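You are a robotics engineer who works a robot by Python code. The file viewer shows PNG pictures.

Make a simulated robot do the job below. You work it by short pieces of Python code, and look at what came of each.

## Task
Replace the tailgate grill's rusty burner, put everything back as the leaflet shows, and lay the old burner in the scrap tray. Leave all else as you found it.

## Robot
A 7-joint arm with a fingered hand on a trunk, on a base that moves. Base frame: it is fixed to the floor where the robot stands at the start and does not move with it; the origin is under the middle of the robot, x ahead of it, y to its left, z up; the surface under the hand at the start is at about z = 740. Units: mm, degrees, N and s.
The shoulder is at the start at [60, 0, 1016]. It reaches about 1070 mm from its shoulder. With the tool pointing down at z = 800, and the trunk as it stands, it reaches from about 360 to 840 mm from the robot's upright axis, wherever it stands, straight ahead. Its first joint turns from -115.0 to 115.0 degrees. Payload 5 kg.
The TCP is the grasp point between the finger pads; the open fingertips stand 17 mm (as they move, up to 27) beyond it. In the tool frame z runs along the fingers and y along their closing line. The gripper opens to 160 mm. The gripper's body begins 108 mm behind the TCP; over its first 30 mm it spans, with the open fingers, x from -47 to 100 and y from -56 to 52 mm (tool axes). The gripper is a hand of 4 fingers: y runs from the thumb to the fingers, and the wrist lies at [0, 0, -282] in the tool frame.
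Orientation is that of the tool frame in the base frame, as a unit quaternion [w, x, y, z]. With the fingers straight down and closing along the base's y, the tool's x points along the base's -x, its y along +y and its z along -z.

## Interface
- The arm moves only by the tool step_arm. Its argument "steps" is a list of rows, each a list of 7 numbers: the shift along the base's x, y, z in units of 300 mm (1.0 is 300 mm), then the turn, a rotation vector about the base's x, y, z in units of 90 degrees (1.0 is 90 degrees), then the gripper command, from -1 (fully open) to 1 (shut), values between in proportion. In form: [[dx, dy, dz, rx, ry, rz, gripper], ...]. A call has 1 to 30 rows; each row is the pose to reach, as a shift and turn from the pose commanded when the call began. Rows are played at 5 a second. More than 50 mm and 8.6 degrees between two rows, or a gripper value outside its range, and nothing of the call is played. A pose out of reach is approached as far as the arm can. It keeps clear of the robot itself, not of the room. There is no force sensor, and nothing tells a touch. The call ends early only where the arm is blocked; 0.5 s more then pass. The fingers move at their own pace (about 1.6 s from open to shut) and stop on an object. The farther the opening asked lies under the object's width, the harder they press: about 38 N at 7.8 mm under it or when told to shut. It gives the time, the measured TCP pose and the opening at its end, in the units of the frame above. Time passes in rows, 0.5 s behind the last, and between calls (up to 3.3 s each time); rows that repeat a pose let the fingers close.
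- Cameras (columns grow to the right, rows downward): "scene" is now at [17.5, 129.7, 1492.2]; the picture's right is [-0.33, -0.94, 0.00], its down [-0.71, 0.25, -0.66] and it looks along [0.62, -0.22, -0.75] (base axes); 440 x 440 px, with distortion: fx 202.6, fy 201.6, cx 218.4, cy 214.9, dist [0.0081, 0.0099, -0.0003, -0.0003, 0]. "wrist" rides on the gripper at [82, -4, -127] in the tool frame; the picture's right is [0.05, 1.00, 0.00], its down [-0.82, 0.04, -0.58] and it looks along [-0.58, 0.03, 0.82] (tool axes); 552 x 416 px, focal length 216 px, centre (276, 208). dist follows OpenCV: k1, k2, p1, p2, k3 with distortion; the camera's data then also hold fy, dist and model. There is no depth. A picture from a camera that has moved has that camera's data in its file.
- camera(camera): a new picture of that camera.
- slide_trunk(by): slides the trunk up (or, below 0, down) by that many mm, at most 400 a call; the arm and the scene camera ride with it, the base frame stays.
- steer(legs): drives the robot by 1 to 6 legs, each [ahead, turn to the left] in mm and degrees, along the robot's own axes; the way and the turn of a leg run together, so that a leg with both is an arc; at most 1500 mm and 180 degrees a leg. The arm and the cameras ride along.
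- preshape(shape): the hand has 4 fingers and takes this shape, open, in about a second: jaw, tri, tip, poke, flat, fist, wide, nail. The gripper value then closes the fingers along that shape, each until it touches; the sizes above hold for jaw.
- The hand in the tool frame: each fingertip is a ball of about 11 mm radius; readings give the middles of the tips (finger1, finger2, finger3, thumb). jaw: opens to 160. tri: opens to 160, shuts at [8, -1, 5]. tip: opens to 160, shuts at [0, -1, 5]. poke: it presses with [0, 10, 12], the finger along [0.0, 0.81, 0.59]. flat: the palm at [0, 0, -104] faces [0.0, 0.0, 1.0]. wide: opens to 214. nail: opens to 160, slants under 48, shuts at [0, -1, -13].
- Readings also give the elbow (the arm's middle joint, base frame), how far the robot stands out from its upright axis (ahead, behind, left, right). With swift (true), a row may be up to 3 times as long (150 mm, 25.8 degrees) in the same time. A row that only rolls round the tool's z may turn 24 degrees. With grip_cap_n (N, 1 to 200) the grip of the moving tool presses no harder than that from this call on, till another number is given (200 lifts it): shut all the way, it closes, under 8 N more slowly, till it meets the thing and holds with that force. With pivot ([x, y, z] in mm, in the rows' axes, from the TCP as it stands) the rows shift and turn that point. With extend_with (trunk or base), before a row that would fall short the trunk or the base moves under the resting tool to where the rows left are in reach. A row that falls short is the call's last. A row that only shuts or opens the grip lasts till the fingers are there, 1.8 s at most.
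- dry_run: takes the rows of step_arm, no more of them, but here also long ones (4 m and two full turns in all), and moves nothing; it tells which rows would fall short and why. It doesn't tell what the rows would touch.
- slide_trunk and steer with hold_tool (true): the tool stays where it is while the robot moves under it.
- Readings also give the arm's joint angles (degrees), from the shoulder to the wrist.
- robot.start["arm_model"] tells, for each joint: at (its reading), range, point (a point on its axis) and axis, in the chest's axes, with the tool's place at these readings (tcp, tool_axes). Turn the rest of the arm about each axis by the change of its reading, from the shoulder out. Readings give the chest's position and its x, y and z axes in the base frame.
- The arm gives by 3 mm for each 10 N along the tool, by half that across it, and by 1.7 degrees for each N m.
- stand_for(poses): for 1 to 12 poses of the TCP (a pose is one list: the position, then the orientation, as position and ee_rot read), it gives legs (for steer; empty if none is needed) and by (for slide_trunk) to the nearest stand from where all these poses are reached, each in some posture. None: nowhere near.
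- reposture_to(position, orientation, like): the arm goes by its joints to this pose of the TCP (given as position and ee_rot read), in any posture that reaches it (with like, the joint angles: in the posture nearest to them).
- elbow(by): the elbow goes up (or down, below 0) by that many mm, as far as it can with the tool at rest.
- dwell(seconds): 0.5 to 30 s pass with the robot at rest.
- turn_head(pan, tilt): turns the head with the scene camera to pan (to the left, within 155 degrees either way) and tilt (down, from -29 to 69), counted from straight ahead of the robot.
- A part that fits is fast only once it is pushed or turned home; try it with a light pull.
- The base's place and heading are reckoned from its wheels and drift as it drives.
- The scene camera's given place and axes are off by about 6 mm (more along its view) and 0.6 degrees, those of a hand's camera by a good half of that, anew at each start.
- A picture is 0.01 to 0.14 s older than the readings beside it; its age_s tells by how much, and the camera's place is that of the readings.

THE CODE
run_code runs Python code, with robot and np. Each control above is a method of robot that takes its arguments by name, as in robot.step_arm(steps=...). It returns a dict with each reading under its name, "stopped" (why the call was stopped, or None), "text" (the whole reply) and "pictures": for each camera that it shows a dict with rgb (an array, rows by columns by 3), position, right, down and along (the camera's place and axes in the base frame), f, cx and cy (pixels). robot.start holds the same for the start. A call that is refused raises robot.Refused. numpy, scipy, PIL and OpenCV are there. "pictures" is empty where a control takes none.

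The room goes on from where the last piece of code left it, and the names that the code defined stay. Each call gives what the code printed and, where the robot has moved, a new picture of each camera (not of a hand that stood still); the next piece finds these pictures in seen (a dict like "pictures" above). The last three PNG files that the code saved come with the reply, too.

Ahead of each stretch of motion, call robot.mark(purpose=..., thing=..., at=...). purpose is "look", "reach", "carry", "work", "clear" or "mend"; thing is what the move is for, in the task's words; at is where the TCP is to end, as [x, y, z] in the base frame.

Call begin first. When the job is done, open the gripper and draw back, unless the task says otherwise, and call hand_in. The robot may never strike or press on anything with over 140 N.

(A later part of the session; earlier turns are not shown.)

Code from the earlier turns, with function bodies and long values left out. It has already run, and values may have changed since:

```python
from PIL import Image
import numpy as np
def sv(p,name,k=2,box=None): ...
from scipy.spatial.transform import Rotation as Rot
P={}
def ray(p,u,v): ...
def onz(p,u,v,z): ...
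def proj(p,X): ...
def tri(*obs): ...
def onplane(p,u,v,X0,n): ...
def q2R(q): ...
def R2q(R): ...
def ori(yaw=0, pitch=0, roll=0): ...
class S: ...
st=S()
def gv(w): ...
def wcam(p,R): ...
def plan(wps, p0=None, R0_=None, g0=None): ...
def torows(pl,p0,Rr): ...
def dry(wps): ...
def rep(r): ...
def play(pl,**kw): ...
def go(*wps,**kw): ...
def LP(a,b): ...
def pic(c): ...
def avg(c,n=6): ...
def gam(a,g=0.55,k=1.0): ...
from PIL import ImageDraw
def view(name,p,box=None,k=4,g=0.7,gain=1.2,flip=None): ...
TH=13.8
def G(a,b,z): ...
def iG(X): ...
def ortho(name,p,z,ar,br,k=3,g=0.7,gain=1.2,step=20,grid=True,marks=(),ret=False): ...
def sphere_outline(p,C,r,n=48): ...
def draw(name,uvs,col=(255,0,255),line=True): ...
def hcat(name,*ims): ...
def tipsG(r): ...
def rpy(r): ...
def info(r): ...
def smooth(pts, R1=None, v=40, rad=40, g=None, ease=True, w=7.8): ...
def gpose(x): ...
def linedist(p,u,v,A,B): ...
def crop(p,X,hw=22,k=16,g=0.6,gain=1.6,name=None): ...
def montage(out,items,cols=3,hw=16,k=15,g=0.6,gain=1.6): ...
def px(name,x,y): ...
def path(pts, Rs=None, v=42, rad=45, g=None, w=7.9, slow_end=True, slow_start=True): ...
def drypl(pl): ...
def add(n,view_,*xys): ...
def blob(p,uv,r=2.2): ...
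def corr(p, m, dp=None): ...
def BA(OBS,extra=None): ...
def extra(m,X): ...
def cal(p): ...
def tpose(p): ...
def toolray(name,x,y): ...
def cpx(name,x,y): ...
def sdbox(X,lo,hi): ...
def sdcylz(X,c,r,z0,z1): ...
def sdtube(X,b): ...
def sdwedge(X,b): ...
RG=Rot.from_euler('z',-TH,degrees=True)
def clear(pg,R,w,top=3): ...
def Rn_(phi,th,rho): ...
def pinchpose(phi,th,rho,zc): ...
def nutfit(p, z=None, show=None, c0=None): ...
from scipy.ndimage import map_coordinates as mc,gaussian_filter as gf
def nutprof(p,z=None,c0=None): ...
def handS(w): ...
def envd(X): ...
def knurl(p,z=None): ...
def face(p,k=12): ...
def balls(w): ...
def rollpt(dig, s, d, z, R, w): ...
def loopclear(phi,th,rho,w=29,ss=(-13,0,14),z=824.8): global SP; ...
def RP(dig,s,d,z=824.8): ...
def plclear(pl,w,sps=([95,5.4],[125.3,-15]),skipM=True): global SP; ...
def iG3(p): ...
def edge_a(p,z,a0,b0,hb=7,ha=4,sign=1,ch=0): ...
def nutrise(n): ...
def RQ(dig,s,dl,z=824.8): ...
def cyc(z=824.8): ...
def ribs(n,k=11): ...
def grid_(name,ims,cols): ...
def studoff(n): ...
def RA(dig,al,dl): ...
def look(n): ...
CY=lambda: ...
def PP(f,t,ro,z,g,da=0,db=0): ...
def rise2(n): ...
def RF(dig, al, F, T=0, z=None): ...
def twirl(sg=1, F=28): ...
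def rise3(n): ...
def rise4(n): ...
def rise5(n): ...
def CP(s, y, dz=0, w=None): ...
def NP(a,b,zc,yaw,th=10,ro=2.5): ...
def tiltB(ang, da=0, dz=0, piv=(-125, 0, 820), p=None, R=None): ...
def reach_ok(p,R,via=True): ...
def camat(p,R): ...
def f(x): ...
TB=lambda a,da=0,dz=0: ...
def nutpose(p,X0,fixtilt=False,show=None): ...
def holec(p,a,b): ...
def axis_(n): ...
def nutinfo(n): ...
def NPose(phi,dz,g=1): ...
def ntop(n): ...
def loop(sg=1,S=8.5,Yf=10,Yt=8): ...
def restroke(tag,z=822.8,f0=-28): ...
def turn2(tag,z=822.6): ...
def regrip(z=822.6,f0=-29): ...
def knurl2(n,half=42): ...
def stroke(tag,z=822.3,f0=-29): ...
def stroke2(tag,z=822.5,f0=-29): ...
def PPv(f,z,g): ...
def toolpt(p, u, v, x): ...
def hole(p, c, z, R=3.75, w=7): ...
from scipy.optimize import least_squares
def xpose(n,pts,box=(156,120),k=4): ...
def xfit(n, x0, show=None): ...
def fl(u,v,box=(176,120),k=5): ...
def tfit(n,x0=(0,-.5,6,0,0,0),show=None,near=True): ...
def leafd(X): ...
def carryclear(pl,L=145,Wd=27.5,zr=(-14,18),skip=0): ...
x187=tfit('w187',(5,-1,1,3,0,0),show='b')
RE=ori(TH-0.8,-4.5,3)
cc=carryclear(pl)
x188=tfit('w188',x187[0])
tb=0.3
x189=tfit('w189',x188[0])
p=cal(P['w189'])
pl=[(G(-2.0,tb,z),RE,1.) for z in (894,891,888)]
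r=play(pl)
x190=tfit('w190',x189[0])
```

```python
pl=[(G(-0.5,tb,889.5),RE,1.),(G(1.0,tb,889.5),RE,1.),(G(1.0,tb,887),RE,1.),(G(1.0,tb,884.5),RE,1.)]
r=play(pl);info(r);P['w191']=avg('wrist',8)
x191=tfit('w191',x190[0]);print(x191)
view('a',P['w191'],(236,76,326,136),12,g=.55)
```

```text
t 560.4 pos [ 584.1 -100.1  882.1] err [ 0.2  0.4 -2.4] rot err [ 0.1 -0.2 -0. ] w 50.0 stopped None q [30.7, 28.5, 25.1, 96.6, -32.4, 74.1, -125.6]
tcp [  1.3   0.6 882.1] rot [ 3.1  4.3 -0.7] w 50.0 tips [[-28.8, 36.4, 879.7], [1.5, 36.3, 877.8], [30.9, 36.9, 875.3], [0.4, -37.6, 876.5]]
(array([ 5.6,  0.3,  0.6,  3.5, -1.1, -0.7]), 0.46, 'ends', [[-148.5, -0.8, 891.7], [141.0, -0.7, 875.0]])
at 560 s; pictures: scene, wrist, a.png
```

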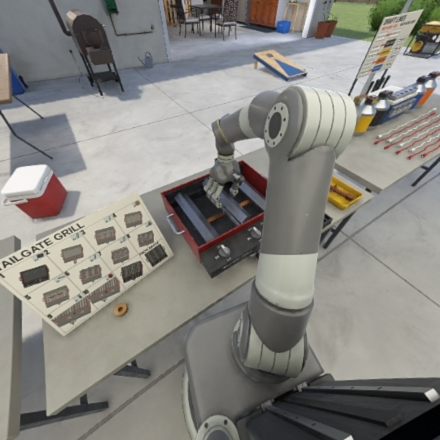

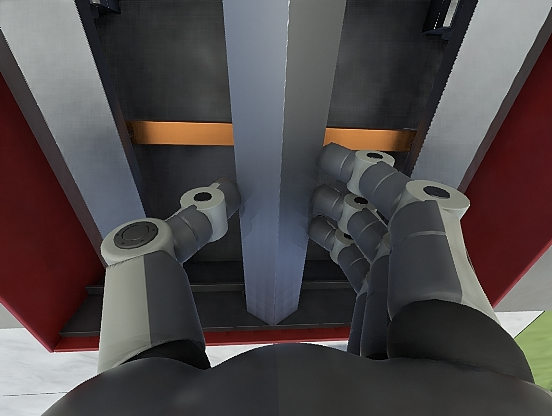

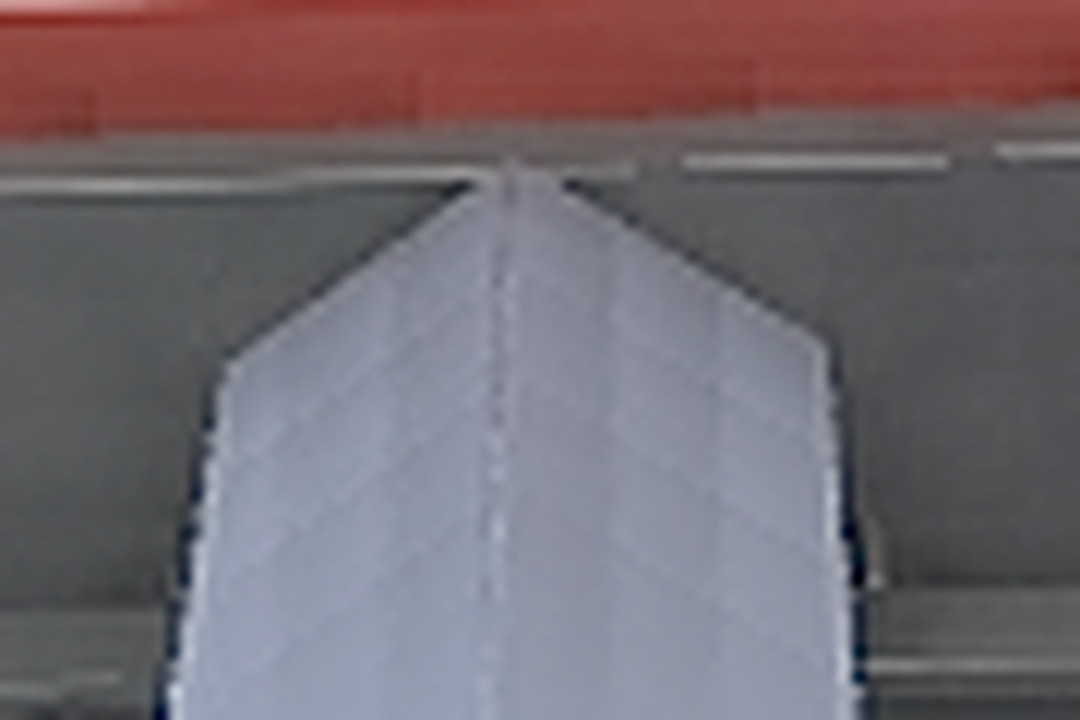

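```python
pl=[(G(0.4,tb,z),ori(TH-0.8,pt,3),1.) for z,pt in ((881,-3.3),(876,-2),(871,-1),(866,-0.8),(862,-0.8),(859,-0.8))]
r=play(pl);info(r);P['w192']=avg('wrist',8)
x192=tfit('w192',x191[0]);print(x192)
view('a',P['w192'],None,2)
```

```text
t 562.0 pos [ 583.7 -100.7  860.6] err [ 0.4 -0.1  1.6] rot err [-0.   0.1 -0.1] w 50.6 stopped None q [32.2, 28.2, 25.6, 100.8, -29.3, 65.7, -123.4]
tcp [  0.8   0.1 860.6] rot [ 3.   0.9 -0.9] w 50.6 tips [[-29.0, 36.1, 856.4], [1.4, 35.8, 856.3], [30.9, 36.2, 855.5], [-0.0, -38.1, 855.0]]
(array([ 5.8,  0.4,  0.5,  3.5, -0.5, -0.4]), 0.26, 'ends', [[-150.6, 1.2, 861.4], [139.4, -0.9, 858.1]])
at 562 s; pictures: scene, wrist, a.png
```

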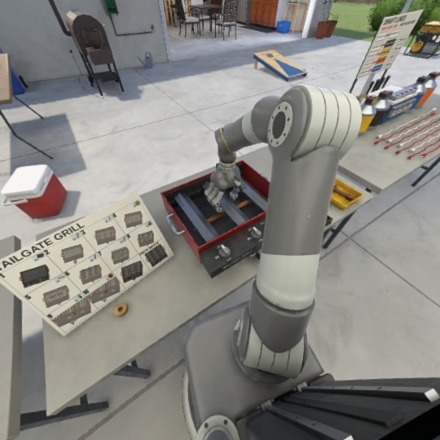

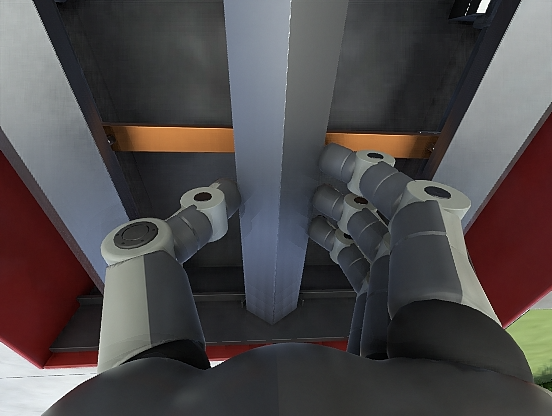

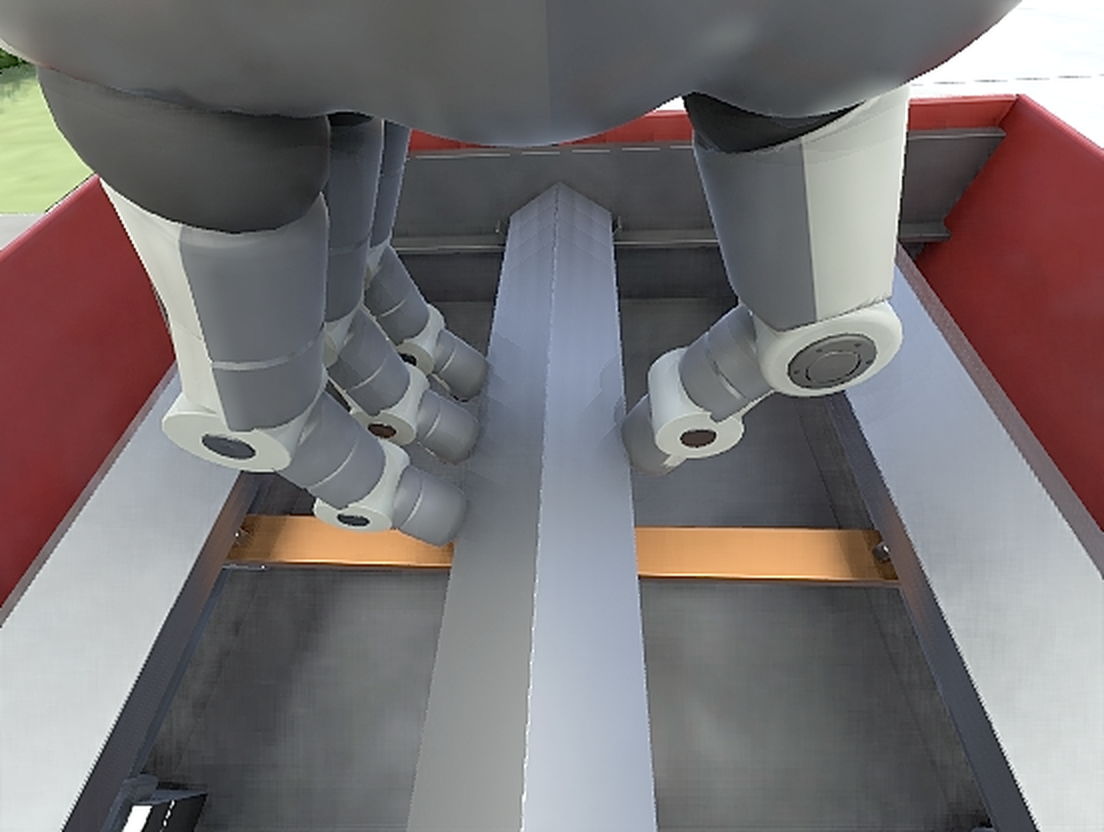

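```python
robot.mark(purpose='clear',thing='middle tent',at=G(0,0,930).tolist())
RGr=ori(TH,0,0.8)
pl=[(st.p,st.R,gv(66))]*2+[(G(0.4,tb,872),ori(TH-0.6,-0.6,2.5),gv(70)),(G(0,0,900),ori(TH-0.3,0,1.5),gv(76)),(G(-3,-6,930),RGr,gv(100))]
r=play(pl);info(r);P['w193']=avg('wrist',8)
print(tfit('w193',(3,5,71,0,0,0)))
view('a',P['w193'],None,2)
pl=path([G(-138,-333,932),G(-138,-333,812)],v=46,rad=34,g=gv(148))
print(len(pl),drypl(pl+[(G(-138,-333,756),RGr,0)]));print(carryclear(pl,L=45,Wd=101).min(0))
for p_,R,g in pl: print(iG3(p_).round(0),end=' ')
```

```text
t 564.3 pos [ 581.7 -107.5  930.3] err [0.2 0.  0.3] rot err [ 0.  -0.1  0.1] w 97.1 stopped None q [33.3, 21.7, 26.3, 98.8, -30.1, 73.1, -128.2]
tcp [ -2.8  -6.  930.3] rot [ 0.8 -0.1  0.1] w 97.1 tips [[-33.4, 54.1, 924.7], [-3.3, 54.5, 925.1], [27.6, 54.0, 925.6], [-3.0, -67.2, 925.3]]
(array([ 3. ,  5.8, 71. ,  1.4, -0.5,  0.7]), 0.25, 'ends', [[-152.0, 1.9, 858.3], [137.9, -1.5, 861.0]])
13 every row is in reach
[217  12  18 136 500]
[ -9. -21. 930.] [-21. -50. 930.] [-38. -92. 931.] [ -56. -133.  931.] [ -73. -175.  931.] [ -90. -217.  931.] [-107. -259.  932.] [-125. -300.  932.] [-138. -332.  909.] [-138. -333.  864.] [-138. -333.  835.] [-138. -333.  819.] [-138. -333.  812.]
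at 564 s; pictures: scene, wrist, a.png
```

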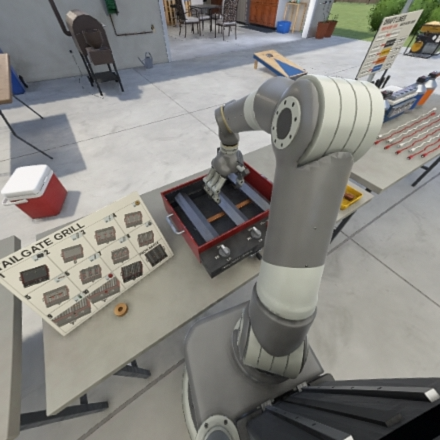

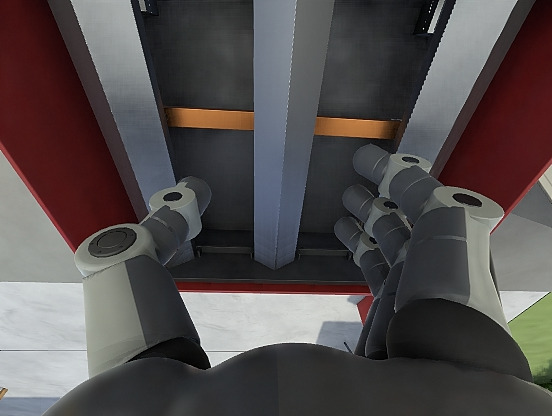

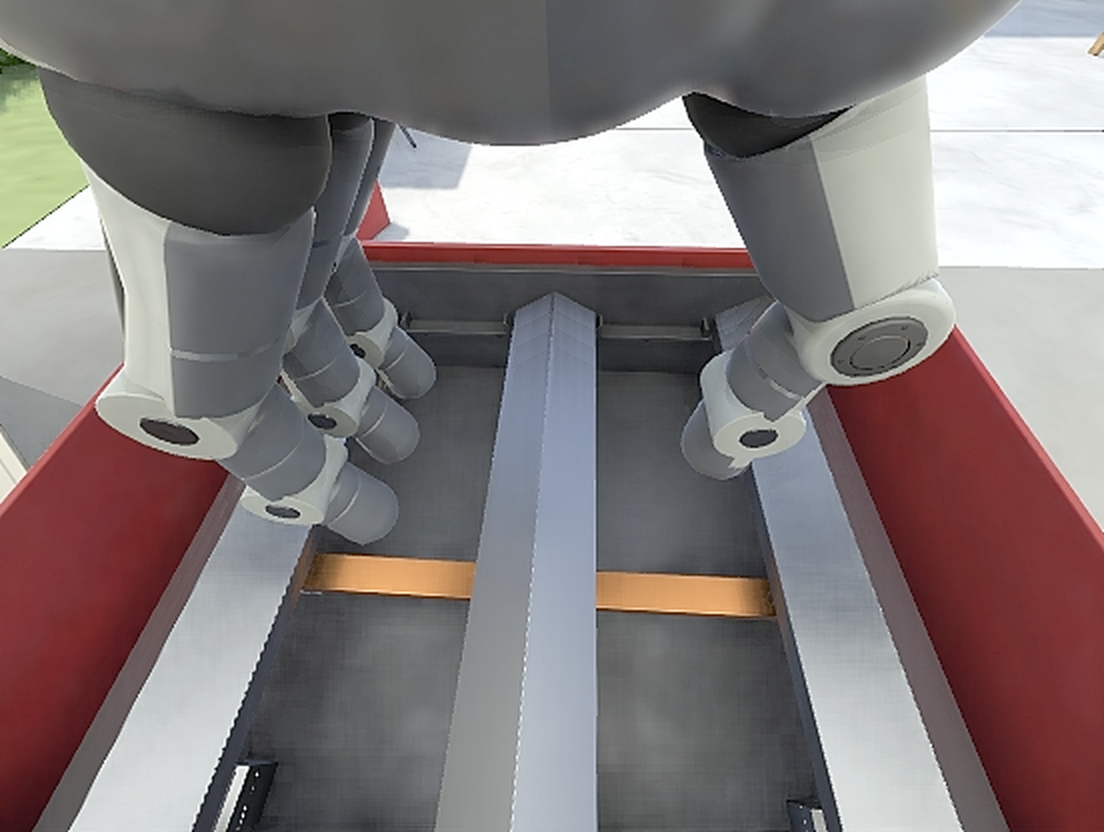

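```python
robot.mark(purpose='reach',thing='left grate',at=G(-138,-333,772).tolist())
r=play(pl);info(r);P['w194']=avg('wrist',8)
view('a',P['w194'],None,2)
hcat('c',ortho(None,cal(P['w194']),769.5,(-240,40),(-420,-245),k=4,step=10,g=.55))
for n in P:
    if n[0]=='w' and n[1:].isdigit() and 9<int(n[1:])<31:
        tp,tR=tpose(P[n]);print(n,iG3(tp).round(1),end='; ')
```

```text
t 567.4 pos [ 530.7 -457.9  812.6] err [ 2.3 -0.6  0.6] rot err [ 0.  -0.1 -0. ] w 150.3 stopped None q [55.3, 46.2, 17.6, 75.5, -33.7, 71.7, -159.7]
tcp [-135.9 -334.1  812.6] rot [ 0.8 -0.1 -0. ] w 150.3 tips [[-165.7, -249.7, 805.7], [-135.9, -249.3, 807.1], [-105.6, -248.6, 807.0], [-136.4, -420.6, 806.0]]
w10 [  1.7 -12.6 916.6]; w11 [  0.4 -14.1 906.2]; w12 [  1.7 -16.9 913.7]; w13 [  0.5  12.  913.6]; w14 [  0.2  13.4 925.3]; w15 [  -0.7 -127.6  916. ]; w16 [  -0.6 -129.1  900.1]; w17 [   2.3 -128.2  938.7]; w18 [-136.1 -346.   778.8]; w19 [-134.9 -344.7  783.8]; w20 [ -0.4   7.1 923.3]; w21 [ -1.3   2.1 944.4]; w22 [ -1.3   2.1 944.4]; w23 [ -1.3   2.  944.5]; w24 [  1.6 -52.  907. ]; w25 [  1.1 -36.4 936.6]; w26 [-135.2 -333.5  761. ]; w27 [  1.3 108.7 922.9]; w28 [  0.4 107.1 918.8]; w29 [-134.6 -332.3  771.3]; w30 [-58.1 -22.  947.1];
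at 567 s; pictures: scene, wrist, a.png, c.png
```

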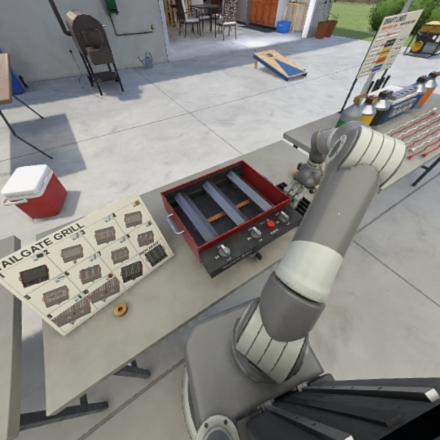

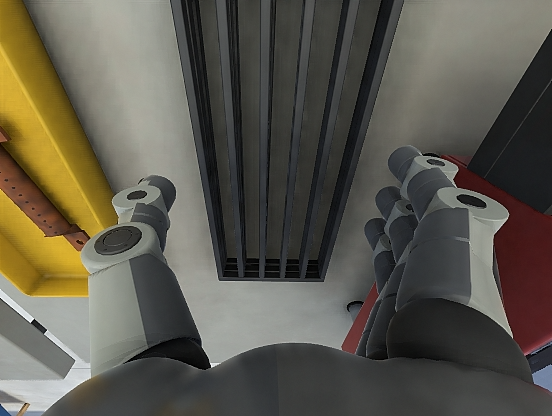

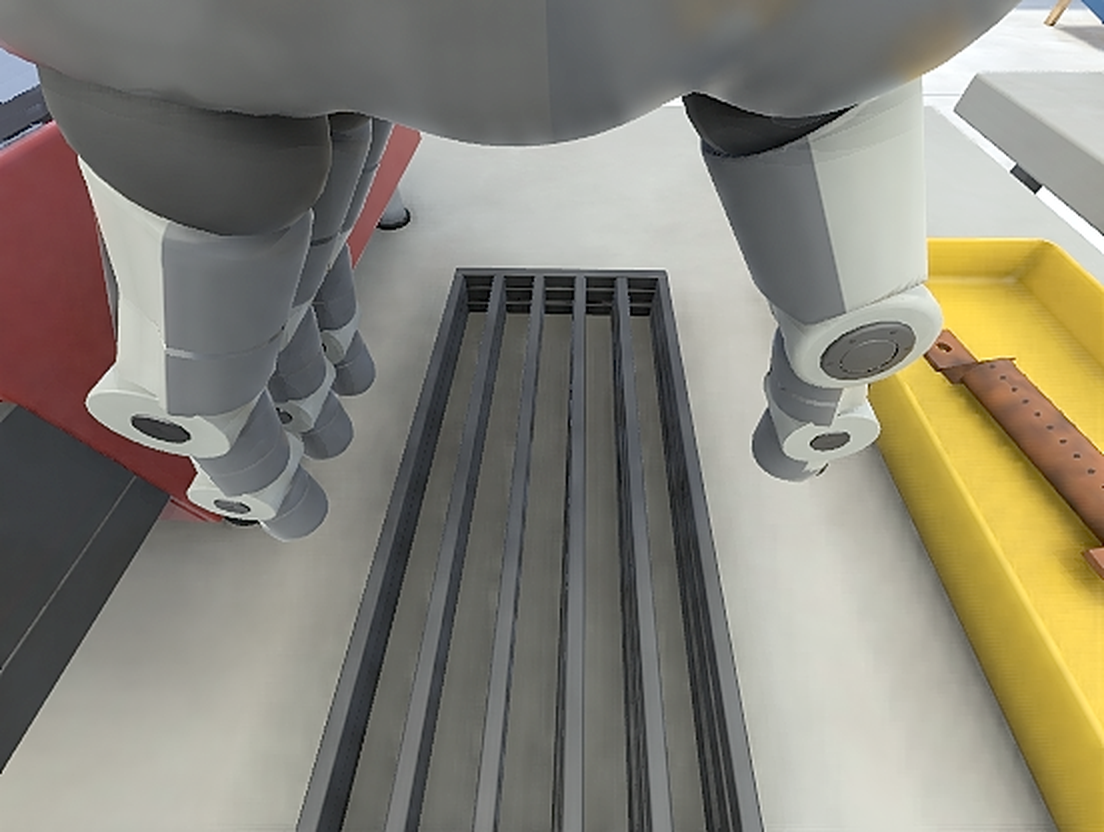

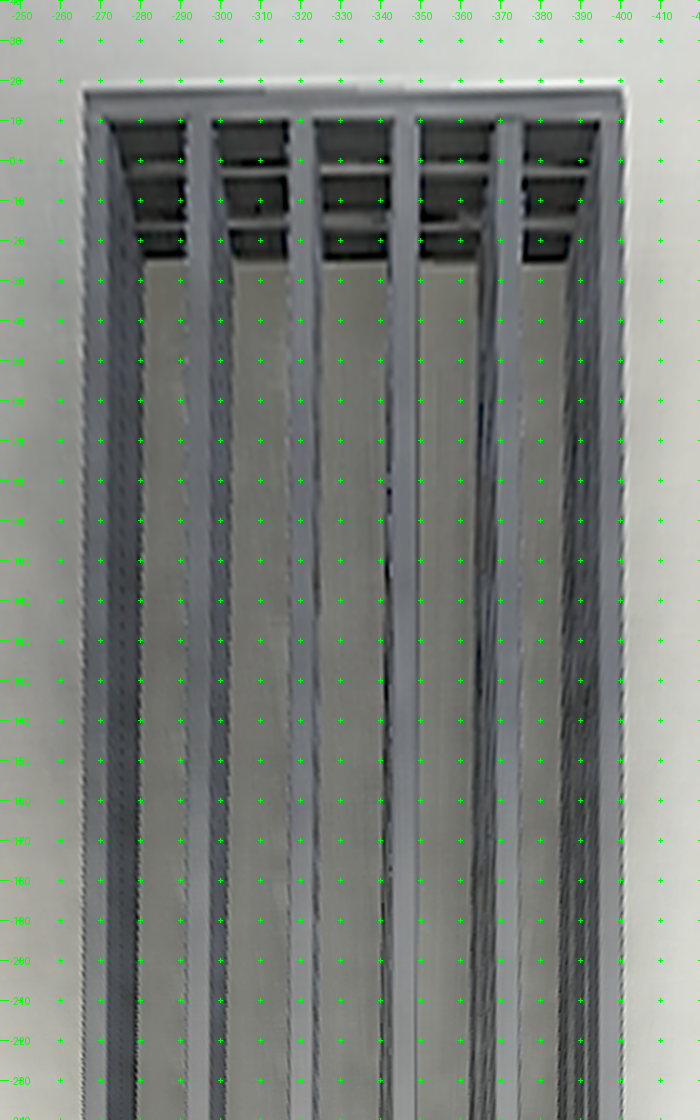

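```python
GW,GL=67.3,153.
def gfit(n,x0=(0,-1,3,0,0,0),show=None):
    # top face of a grate: outer side edges and far end, tool frame
    p=cal(P[n]);tp,tR=tpose(P[n]);im=gf(np.sqrt(P[n]['rgb'].astype(float)),(0.6,0.6,0))
    pts=[];nr=[]
    for x in list(np.arange(-148,-60,6.))+list(np.arange(50,98,4.)):
        for s in (1,-1): pts.append([x,s*GW,0]);nr.append([0,s,0])
    for y in np.arange(-62,63,6.): pts.append([-GL,y,0]);nr.append([-2,0,0])
    pts=np.array(pts);nr=np.array(nr,float);x=np.array(x0,float)
    W=lambda x,Q: tp+tR.apply(Rot.from_rotvec(np.radians(x[3:6])).apply(Q)+x[:3])
    for it in range(5):
        u0=proj(p,W(x,pts));d=proj(p,W(x,pts+nr*.5))-u0;d/=np.linalg.norm(d,axis=1)[:,None];tt=np.arange(-1.5,1.51,.05)*(1 if it>1 else 1.7)
        S=u0[:,None]+d[:,None]*tt[None,:,None]-.5
        g=sum(np.gradient(mc(im[...,c],[S[...,1],S[...,0]],order=3,mode='nearest'),axis=1)**2 for c in range(3));m=u0+d*tt[g.argmax(1)][:,None]
        ok=(u0[:,1]>3)&(u0[:,1]<412)
        s=least_squares(lambda x:(((proj(p,W(x,pts))-m)*d).sum(1))[ok],x,loss='soft_l1',f_scale=.3);x=s.x
    if show:
        k=3;a=gam(P[n],.6,1.2);I=Image.fromarray(a).resize((552*k,416*k),Image.BICUBIC);D=ImageDraw.Draw(I)
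        for u,v in proj(p,W(x,pts)): D.ellipse([u*k-1.5,v*k-1.5,u*k+1.5,v*k+1.5],fill=(255,0,0))
        I.crop((120*k,0,440*k,350*k)).rotate(180).save(show+'.png')
    return x.round(2),round(float(np.std(s.fun)),2),'ends',[iG3(q).round(1).tolist() for q in W(x,np.array([[GL,0,0],[-GL,0,0]]))]
print(gfit('w194',(0,0,43,0.8,0,0)))
tg=G(-136,-332.3,771.3)
pl=path([G(-136,-332.3,776)],v=16,g=gv(146))+[(tg,RGr,gv(146))]*2+[(tg,RGr,1.)]*4
r=play(pl,grip_cap_n=200);info(r)
robot.mark(purpose='carry',thing='left grate',at=G(0,108,900).tolist())
r=play([(tg+[0,0,dz],RGr,1.) for dz in (3,9,18,30)]);info(r);P['w195']=avg('wrist',8)
x195=gfit('w195',(0,-1,3,.8,0,0),show='b');print(x195)
for n in ('w27','w28','w29'): print(n,gfit(n,(0,-1,3,.8,0,0)))
```

```text
(array([ 0.6,  1.5, 43.1,  0.7,  0. ,  0.1]), 0.17, 'ends', [[-289.4, -333.2, 770.2], [16.6, -333.6, 770.3]])
t 570.7 pos [ 531.9 -454.7  769.4] err [ 1.7  1.4 -1.9] rot err [ 0.  -0.1 -0. ] w 129.8 stopped None q [54.9, 49.2, 17.3, 77.1, -33.1, 66.4, -156.9]
tcp [-134.  -331.3  769.4] rot [ 0.8 -0.1 -0. ] w 129.8 tips [[-163.7, -256.3, 764.1], [-134.2, -255.6, 763.2], [-104.0, -256.4, 764.6], [-134.3, -411.7, 764.5]]
t 572.0 pos [ 531.8 -454.7  800.7] err [ 1.6  1.4 -0.6] rot err [ 0.  0. -0.] w 129.5 stopped None q [55.1, 46.8, 17.5, 76.7, -33.3, 69.7, -158.5]
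tcp [-134.1 -331.3  800.7] rot [ 0.8  0.  -0. ] w 129.5 tips [[-163.8, -256.3, 795.5], [-134.3, -255.6, 794.5], [-104.1, -256.2, 794.9], [-134.4, -411.7, 795.8]]
(array([ 2.1, -0.9,  0.4,  0.7,  0.1,  0.1]), 0.17, 'ends', [[-290.2, -333.8, 799.8], [15.8, -333.6, 799.7]])
w27 (array([-6. ,  0.2,  1.4,  4.8,  1.1,  1.5]), 0.85, 'ends', [[-145.6, 113.2, 924.7], [160.2, 104.5, 918.2]])
w28 (array([-16.2,  -0.8,  -3.2,   2.1,   4.3,  -0. ]), 1.07, 'ends', [[-135.9, 106.7, 933.5], [169.2, 105.8, 910.5]])
w29 (array([ 2.5, -0.9,  1.5,  0.6, -0.2, -0. ]), 0.17, 'ends', [[-290.2, -333.1, 769.5], [15.8, -333.2, 770.0]])
at 572 s; pictures: scene, wrist, b.png
```

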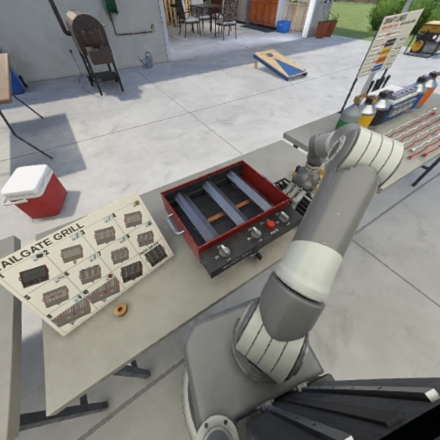

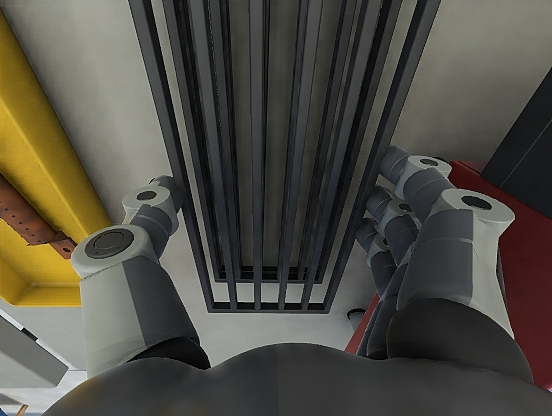

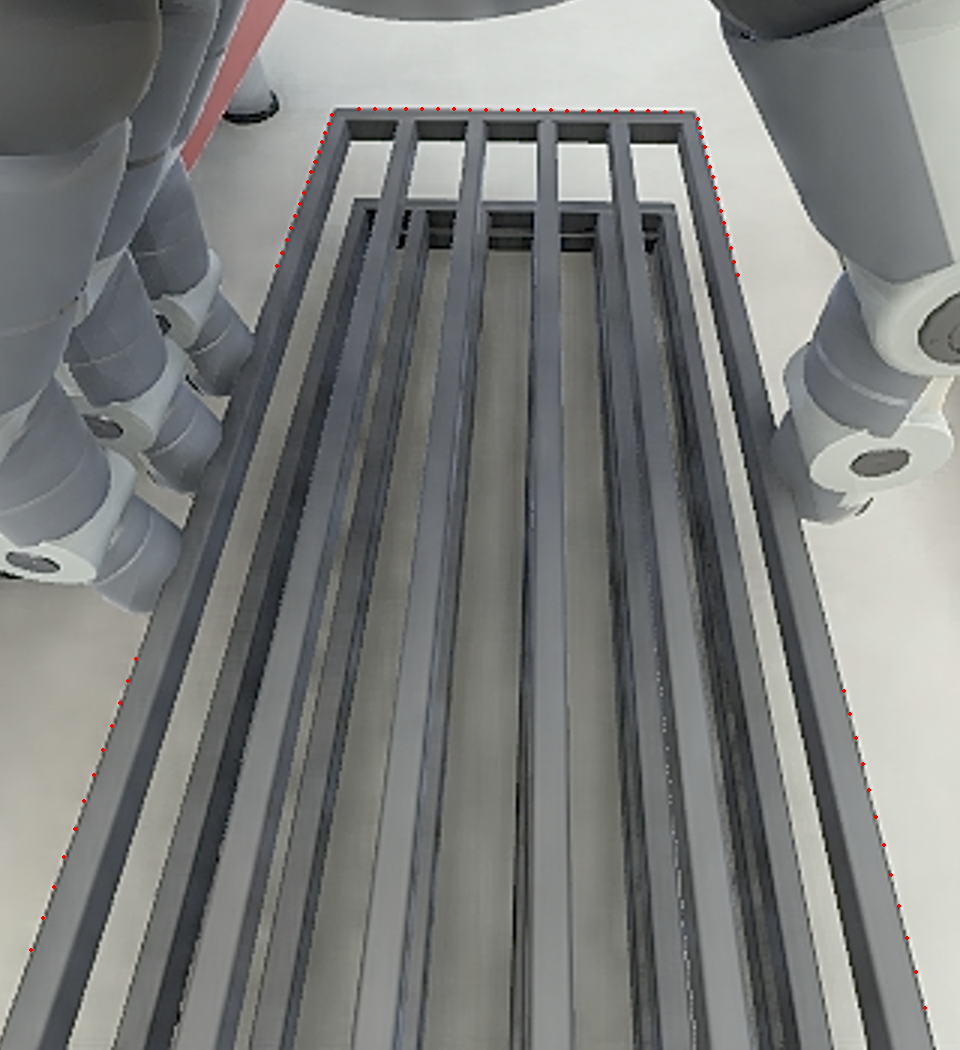

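```python
RE=ori(TH,-1.5,0.7)
pl=path([G(-136,-332,940),G(0.5,108.5,942),G(0.5,108.5,918)],Rs=[RGr,RE,RE],v=44,rad=30)
print(len(pl),drypl(pl));cc=carryclear(pl,L=154,Wd=68,zr=(0,11));print(cc[:-3].min(0),carryclear(pl,L=45,Wd=101).min(0))
assert cc[:-3,1].min()>12
r=play(pl);info(r);P['w196']=avg('wrist',8)
x196=gfit('w196',x195[0],show='b');print(x196)
ims=[ortho(None,cal(P[n]),z,(135,175),(b0,b0+200),k=5,step=10,g=.55) for n,z,b0 in (('w196',899,10),('w13',896.5,-100),('w24',896.5,-20),('w193',899,-100),('w185',899,-220))]
grid_('c',ims,1)
```

```text
17 every row is in reach
[148  27  44  80 389] [ 87  -1  17  16 460]
t 575.9 pos [559.1   6.2 918.3] err [1.5 1.7 0.3] rot err [0.  0.2 0.2] w 129.4 stopped None q [26.2, 19.5, 31.8, 104.6, -30.9, 71.4, -113.9]
tcp [  2.4 109.8 918.3] rot [0.8 1.6 0.2] w 129.4 tips [[-27.8, 184.7, 913.9], [1.7, 185.5, 912.0], [31.9, 185.0, 911.6], [2.2, 29.4, 913.4]]
(array([ 2.9, -1.2,  0.5,  0.6, -0.2,  0.1]), 0.35, 'ends', [[-152.8, 105.6, 921.1], [153.1, 106.2, 913.3]])
at 576 s; pictures: scene, wrist, b.png, c.png
```

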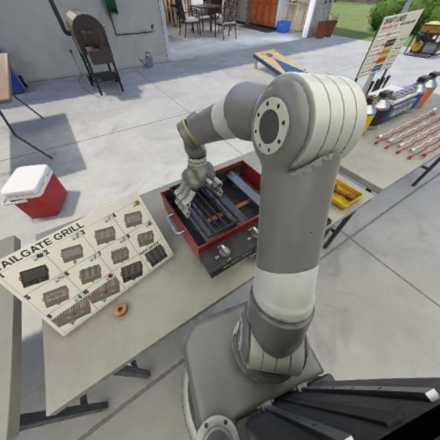

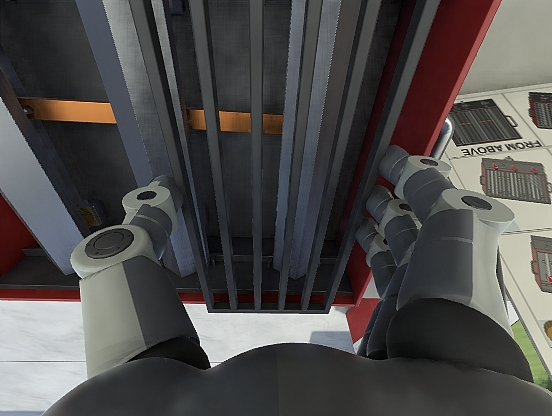

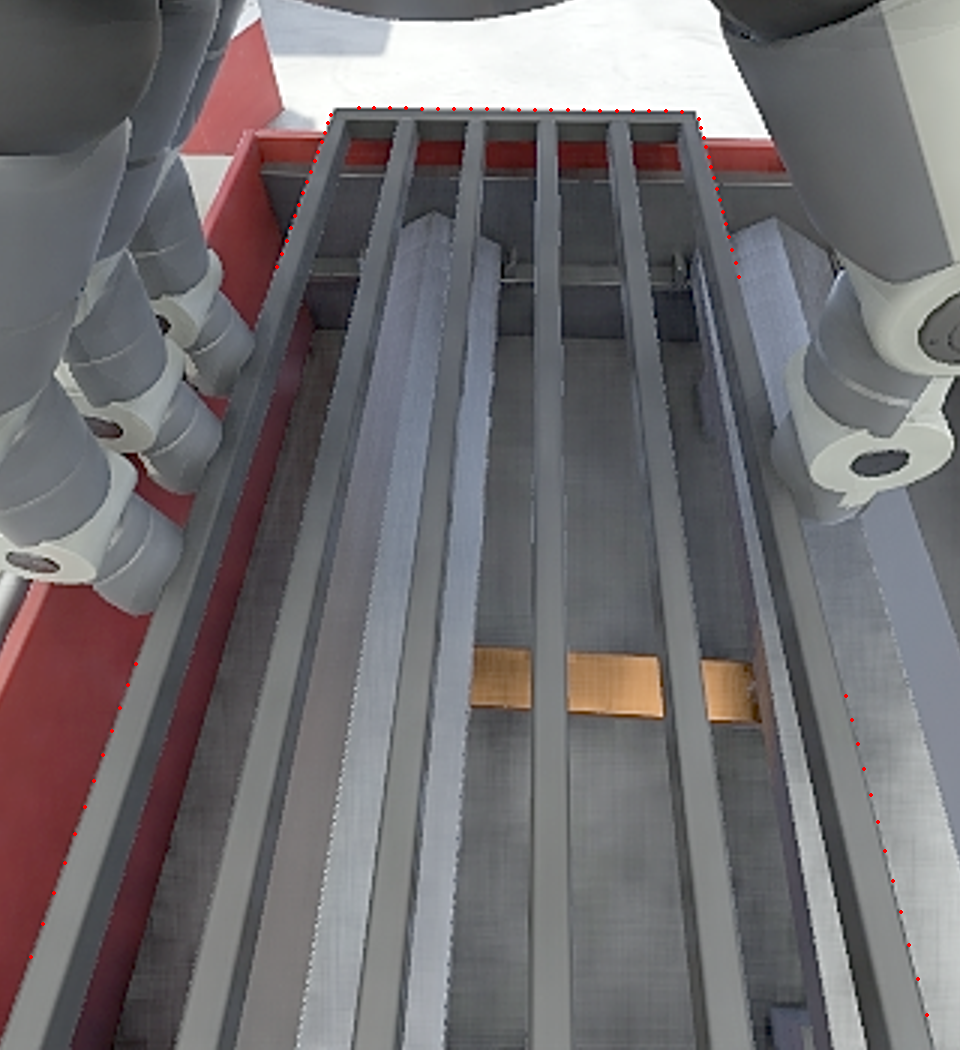

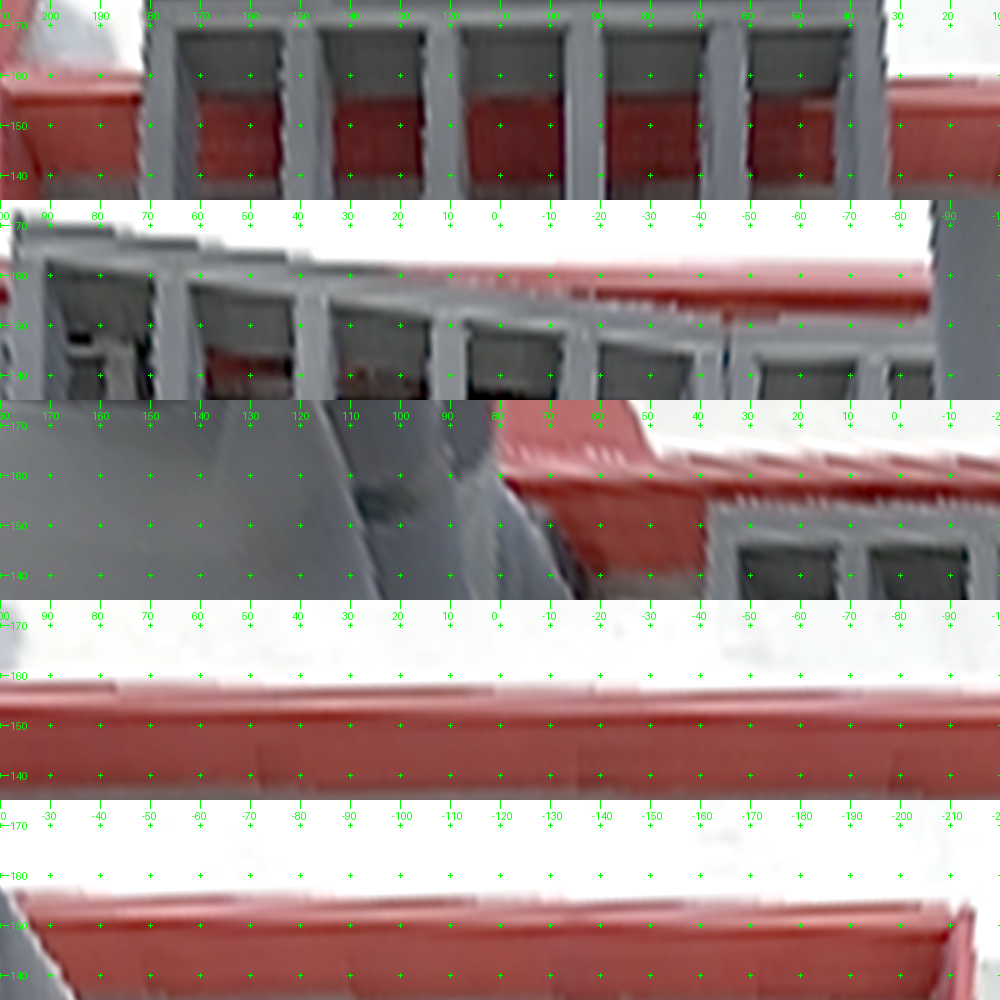

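```python
YG=TH-0.6
pl=[(G(0.8,108.5,z),ori(YG,-1.5,0.7),1.) for z in (914,910,906,902.5)]
r=play(pl);info(r);P['w197']=avg('wrist',8)
x197=gfit('w197',x196[0]);print(x197)
hcat('c',ortho(None,cal(P['w197']),896.5,(135,175),(10,210),k=5,step=10,g=.55))
```

```text
t 576.9 pos [558.1   4.2 902.2] err [ 0.2 -0.4 -0.3] rot err [ 0.2  0.1 -0.1] w 129.4 stopped None q [25.8, 20.6, 31.3, 105.8, -30.7, 68.8, -111.6]
tcp [  0.9 108.1 902.2] rot [ 0.9  1.5 -0.7] w 129.4 tips [[-28.0, 183.4, 897.8], [1.5, 183.8, 896.1], [31.7, 182.8, 895.6], [-0.5, 27.7, 897.2]]
(array([-2.1, -1. ,  0.7,  0.7, -0.6,  0.1]), 0.23, 'ends', [[-149.0, 108.0, 903.9], [156.9, 104.4, 898.2]])
at 577 s; pictures: scene, wrist, c.png
```

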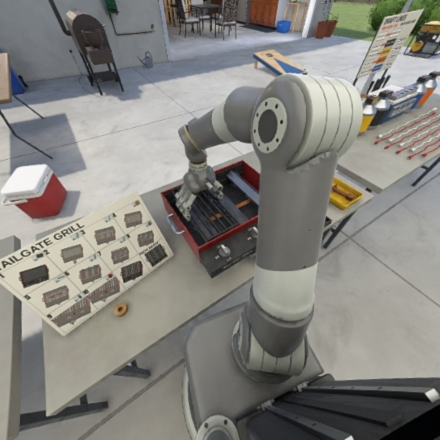

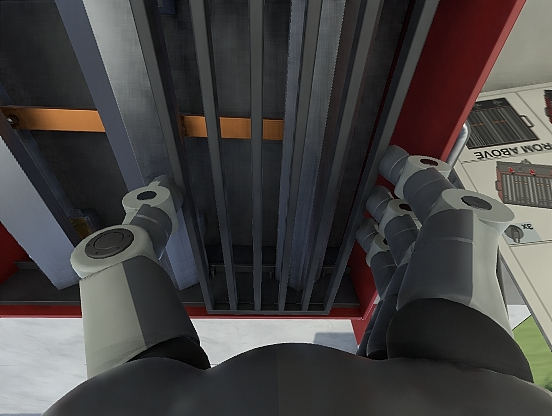

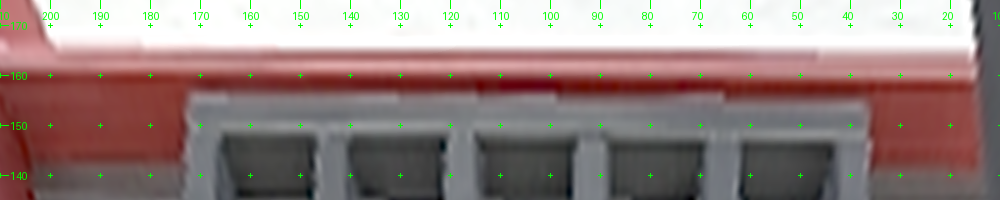

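```python
def TP(bt,zt,ro,w,a=0.8,pt=0):
    # pose that puts the thumb's ball at (a,bt,zt)
    R=ori(YG,pt,ro);t=(RG*R).apply([0,-13-w/2,4]);return (G(a-t[0],bt-t[1],zt-t[2]),R,gv(w))
pl=[(G(0.8,108.5,899),ori(YG,-0.6,0.7),1.),(G(0.8,108.5,896.6),ori(YG,0,0.7),1.),(G(0.8,108.5,896.6),ori(YG,0,0.7),1.)]+[(G(0.8,108.5,896.6),ori(YG,0,0.7),gv(142))]*2
r=play(pl);info(r);P['w198']=avg('wrist',8)
hcat('c',ortho(None,cal(P['w198']),896.5,(-100,175),(10,230),k=4,step=10,g=.55))
pl2=[TP(24.5,892,4,142),TP(26,892.5,8,142),TP(30,893,11,142),TP(37,893,11,142),TP(45,893,11,142),TP(52,893,11,142),TP(58,893,11,142),TP(61,893,11,142)]
for p_,R,g in pl2: print(iG3(p_).round(1),(iG3(p_)+(RG*R).apply([0,82,6])).round(1))
print(drypl(pl2),carryclear(pl2,L=45,Wd=101)[:,0])
```

```text
t 578.8 pos [558.1   5.3 899.2] err [0.2 0.7 2.6] rot err [ 0.1  0.  -0.1] w 141.1 stopped None q [26.4, 19.9, 31.5, 107.6, -29.3, 65.4, -110.8]
tcp [  1.2 109.2 899.2] rot [ 0.8  0.  -0.7] w 141.1 tips [[-27.8, 191.1, 894.1], [2.2, 190.7, 894.7], [32.2, 190.2, 894.6], [-0.1, 25.3, 894.6]]
[  1.7 108.  901.8] [  2.5 190.2 901.6]
[  1.7 108.6 908.2] [  2.5 190.7 913.6]
[  1.7 111.7 913. ] [  2.5 193.3 922.7]
[  1.7 118.7 913. ] [  2.5 200.3 922.7]
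[  1.7 126.7 913. ] [  2.5 208.3 922.7]
[  1.7 133.7 913. ] [  2.5 215.3 922.7]
[  1.7 139.7 913. ] [  2.5 221.3 922.7]
[  1.7 142.7 913. ] [  2.5 224.3 922.7]
every row is in reach [86 87 84 78 70 63 57 54]
at 579 s; pictures: scene, wrist, c.png
```

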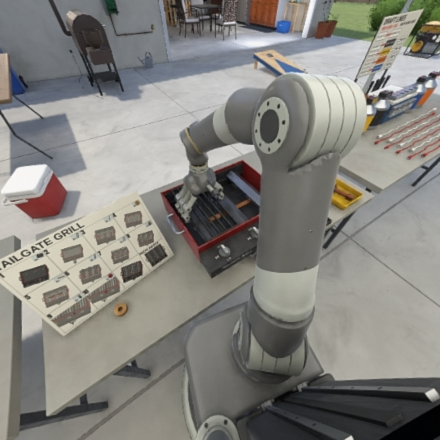

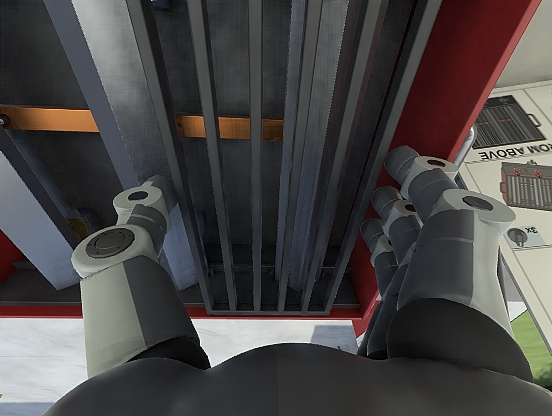

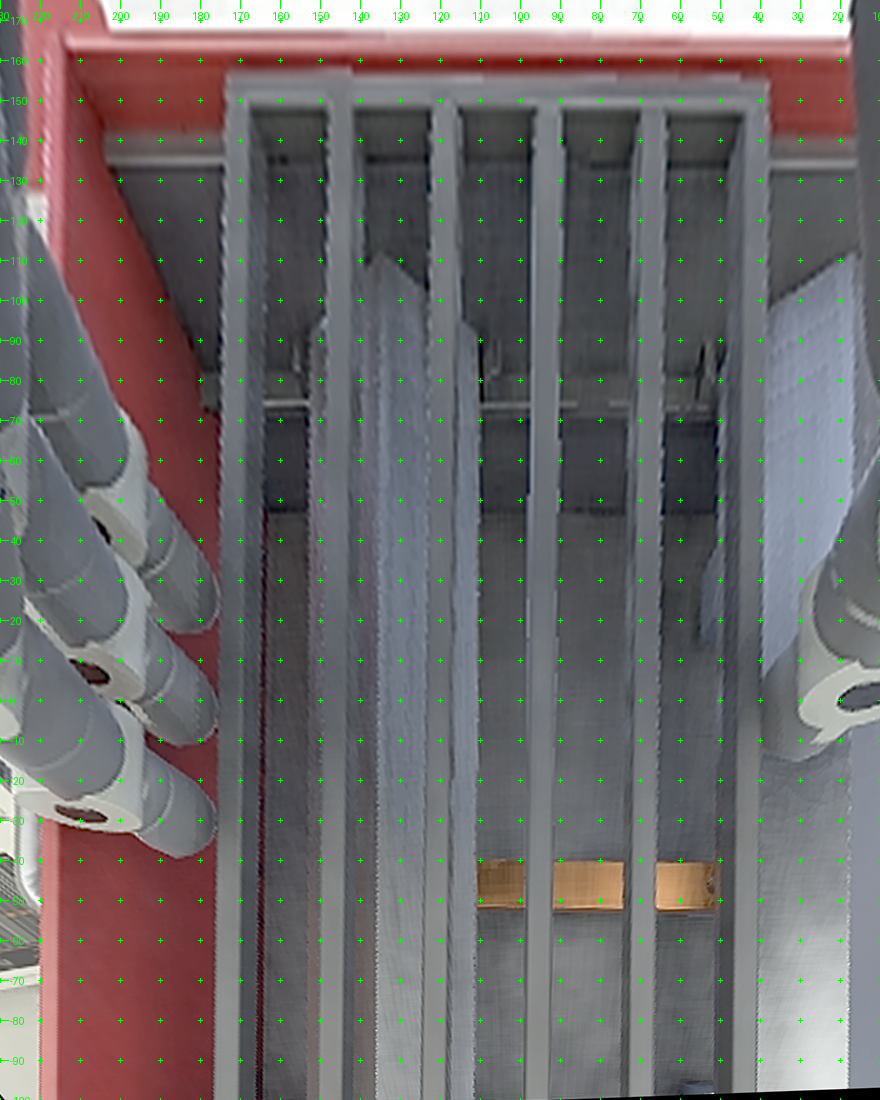

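```python
robot.mark(purpose='work',thing='left grate',at=G(1.7,143.7,913).tolist())
pl2=[TP(25,892.5,4,142),TP(26.5,892.5,8,142),TP(30,892.5,11,142),TP(37,892.5,11,142),TP(45,892.5,11,142),TP(53,892.5,11,142),TP(59,892.5,11,142),TP(62,892.5,11,142)]
r=play(pl2);info(r);P['w199']=avg('wrist',8)
hcat('c',ortho(None,cal(P['w199']),896.5,(-100,175),(30,240),k=4,step=10,g=.55))
```

```text
t 580.8 pos [550.8  38.8 912.8] err [ 0.5 -0.1  0.3] rot err [-0.4 -0.2 -0.1] w 141.6 stopped None q [30.6, 20.3, 34.9, 106.2, -20.0, 69.1, -118.9]
tcp [  2.1 143.4 912.8] rot [10.6 -0.1 -0.6] w 141.6 tips [[-27.0, 225.0, 921.6], [2.4, 224.2, 921.3], [33.0, 224.1, 922.2], [0.4, 62.5, 892.9]]
at 581 s; pictures: scene, wrist, c.png
```

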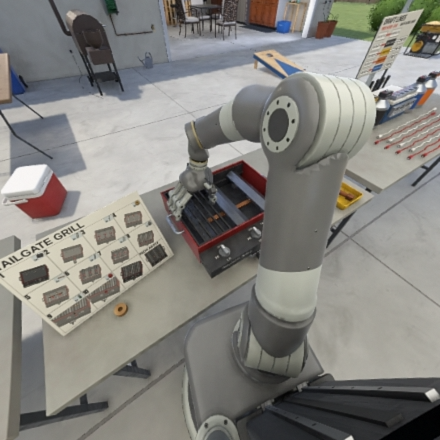

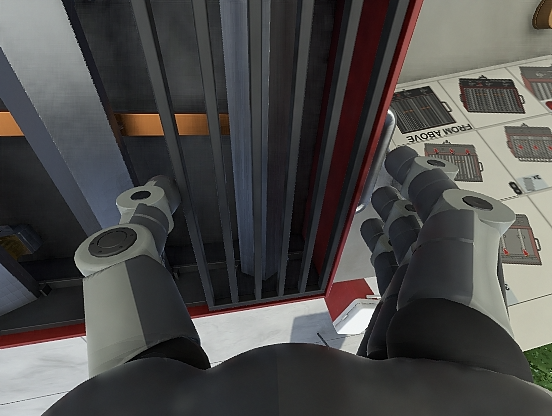

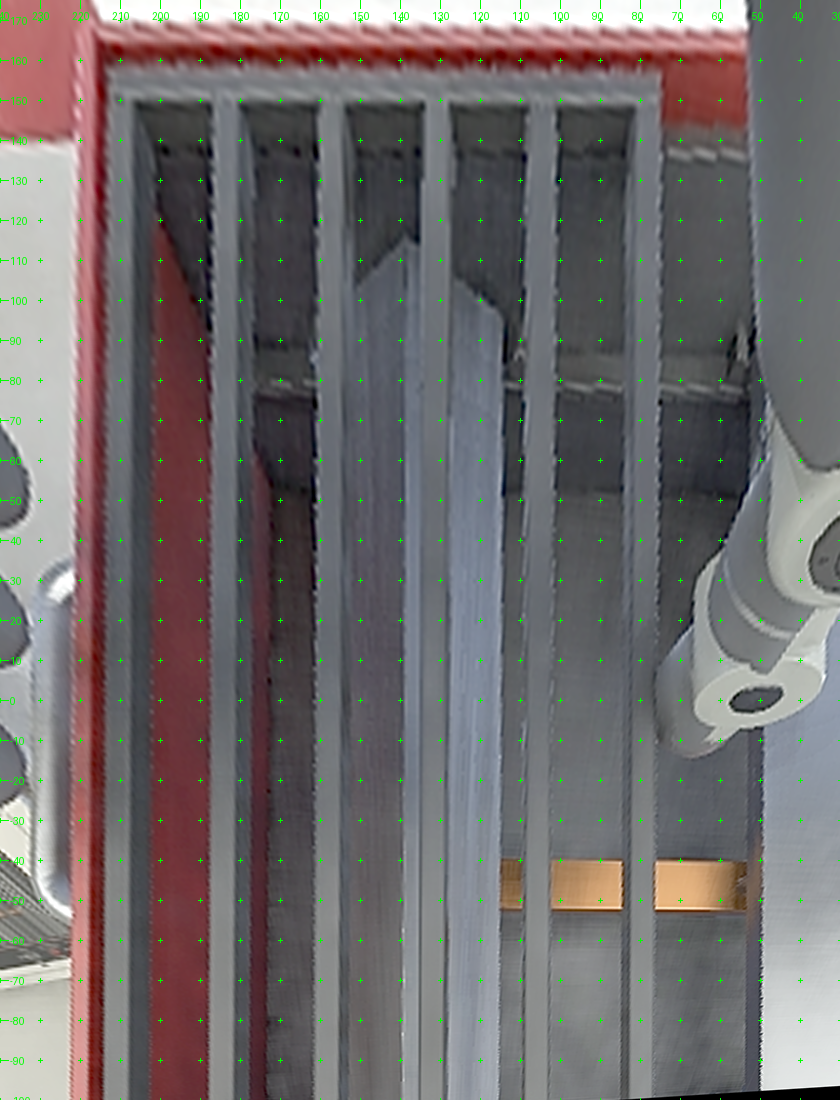

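```python
robot.mark(purpose='reach',thing='middle grate',at=G(-136,-332,762).tolist())
pl=path([G(0,134,936),G(-136,-333,934),G(-136,-332.8,790)],Rs=[ori(YG,0,7),RGr,RGr],v=46,rad=32,g=gv(147))
print(len(pl),drypl(pl));print(carryclear(pl,L=45,Wd=101)[2:].min(0))
for p_,R,g in pl: print(iG3(p_).round(0),end=' ')
r=play(pl);info(r);P['w200']=avg('wrist',8)
print(gfit('w200',(1,0,30,0.8,0,0),show='b'))
```

```text
17 every row is in reach
[132   8  18  62 456]
[  1. 138. 927.] [ -7. 110. 936.] [-20.  67. 936.] [-32.  24. 936.] [-45. -20. 935.] [-57. -63. 935.] [ -70. -106.  935.] [ -83. -150.  935.] [ -95. -193.  935.] [-108. -236.  934.] [-121. -280.  934.] [-133. -322.  929.] [-136. -333.  887.] [-136. -333.  842.] [-136. -333.  813.] [-136. -333.  797.] [-136. -333.  790.] t 584.6 pos [ 533.9 -457.5  788.1] err [ 3.6 -0.9 -1.9] rot err [ 0.  0. -0.] w 146.9 stopped None q [55.7, 48.3, 18.7, 76.1, -34.6, 69.1, -157.4]
tcp [-132.7 -334.5  788.1] rot [ 0.8  0.  -0. ] w 146.9 tips [[-163.0, -249.7, 783.8], [-132.7, -249.2, 783.8], [-103.1, -250.5, 783.0], [-132.0, -420.1, 783.9]]
(array([ 3.7,  0.4, 27.3,  1. ,  0. ,  0.1]), 0.17, 'ends', [[-288.8, -332.7, 760.2], [17.1, -333.2, 759.8]])
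at 585 s; pictures: scene, wrist, b.png
```

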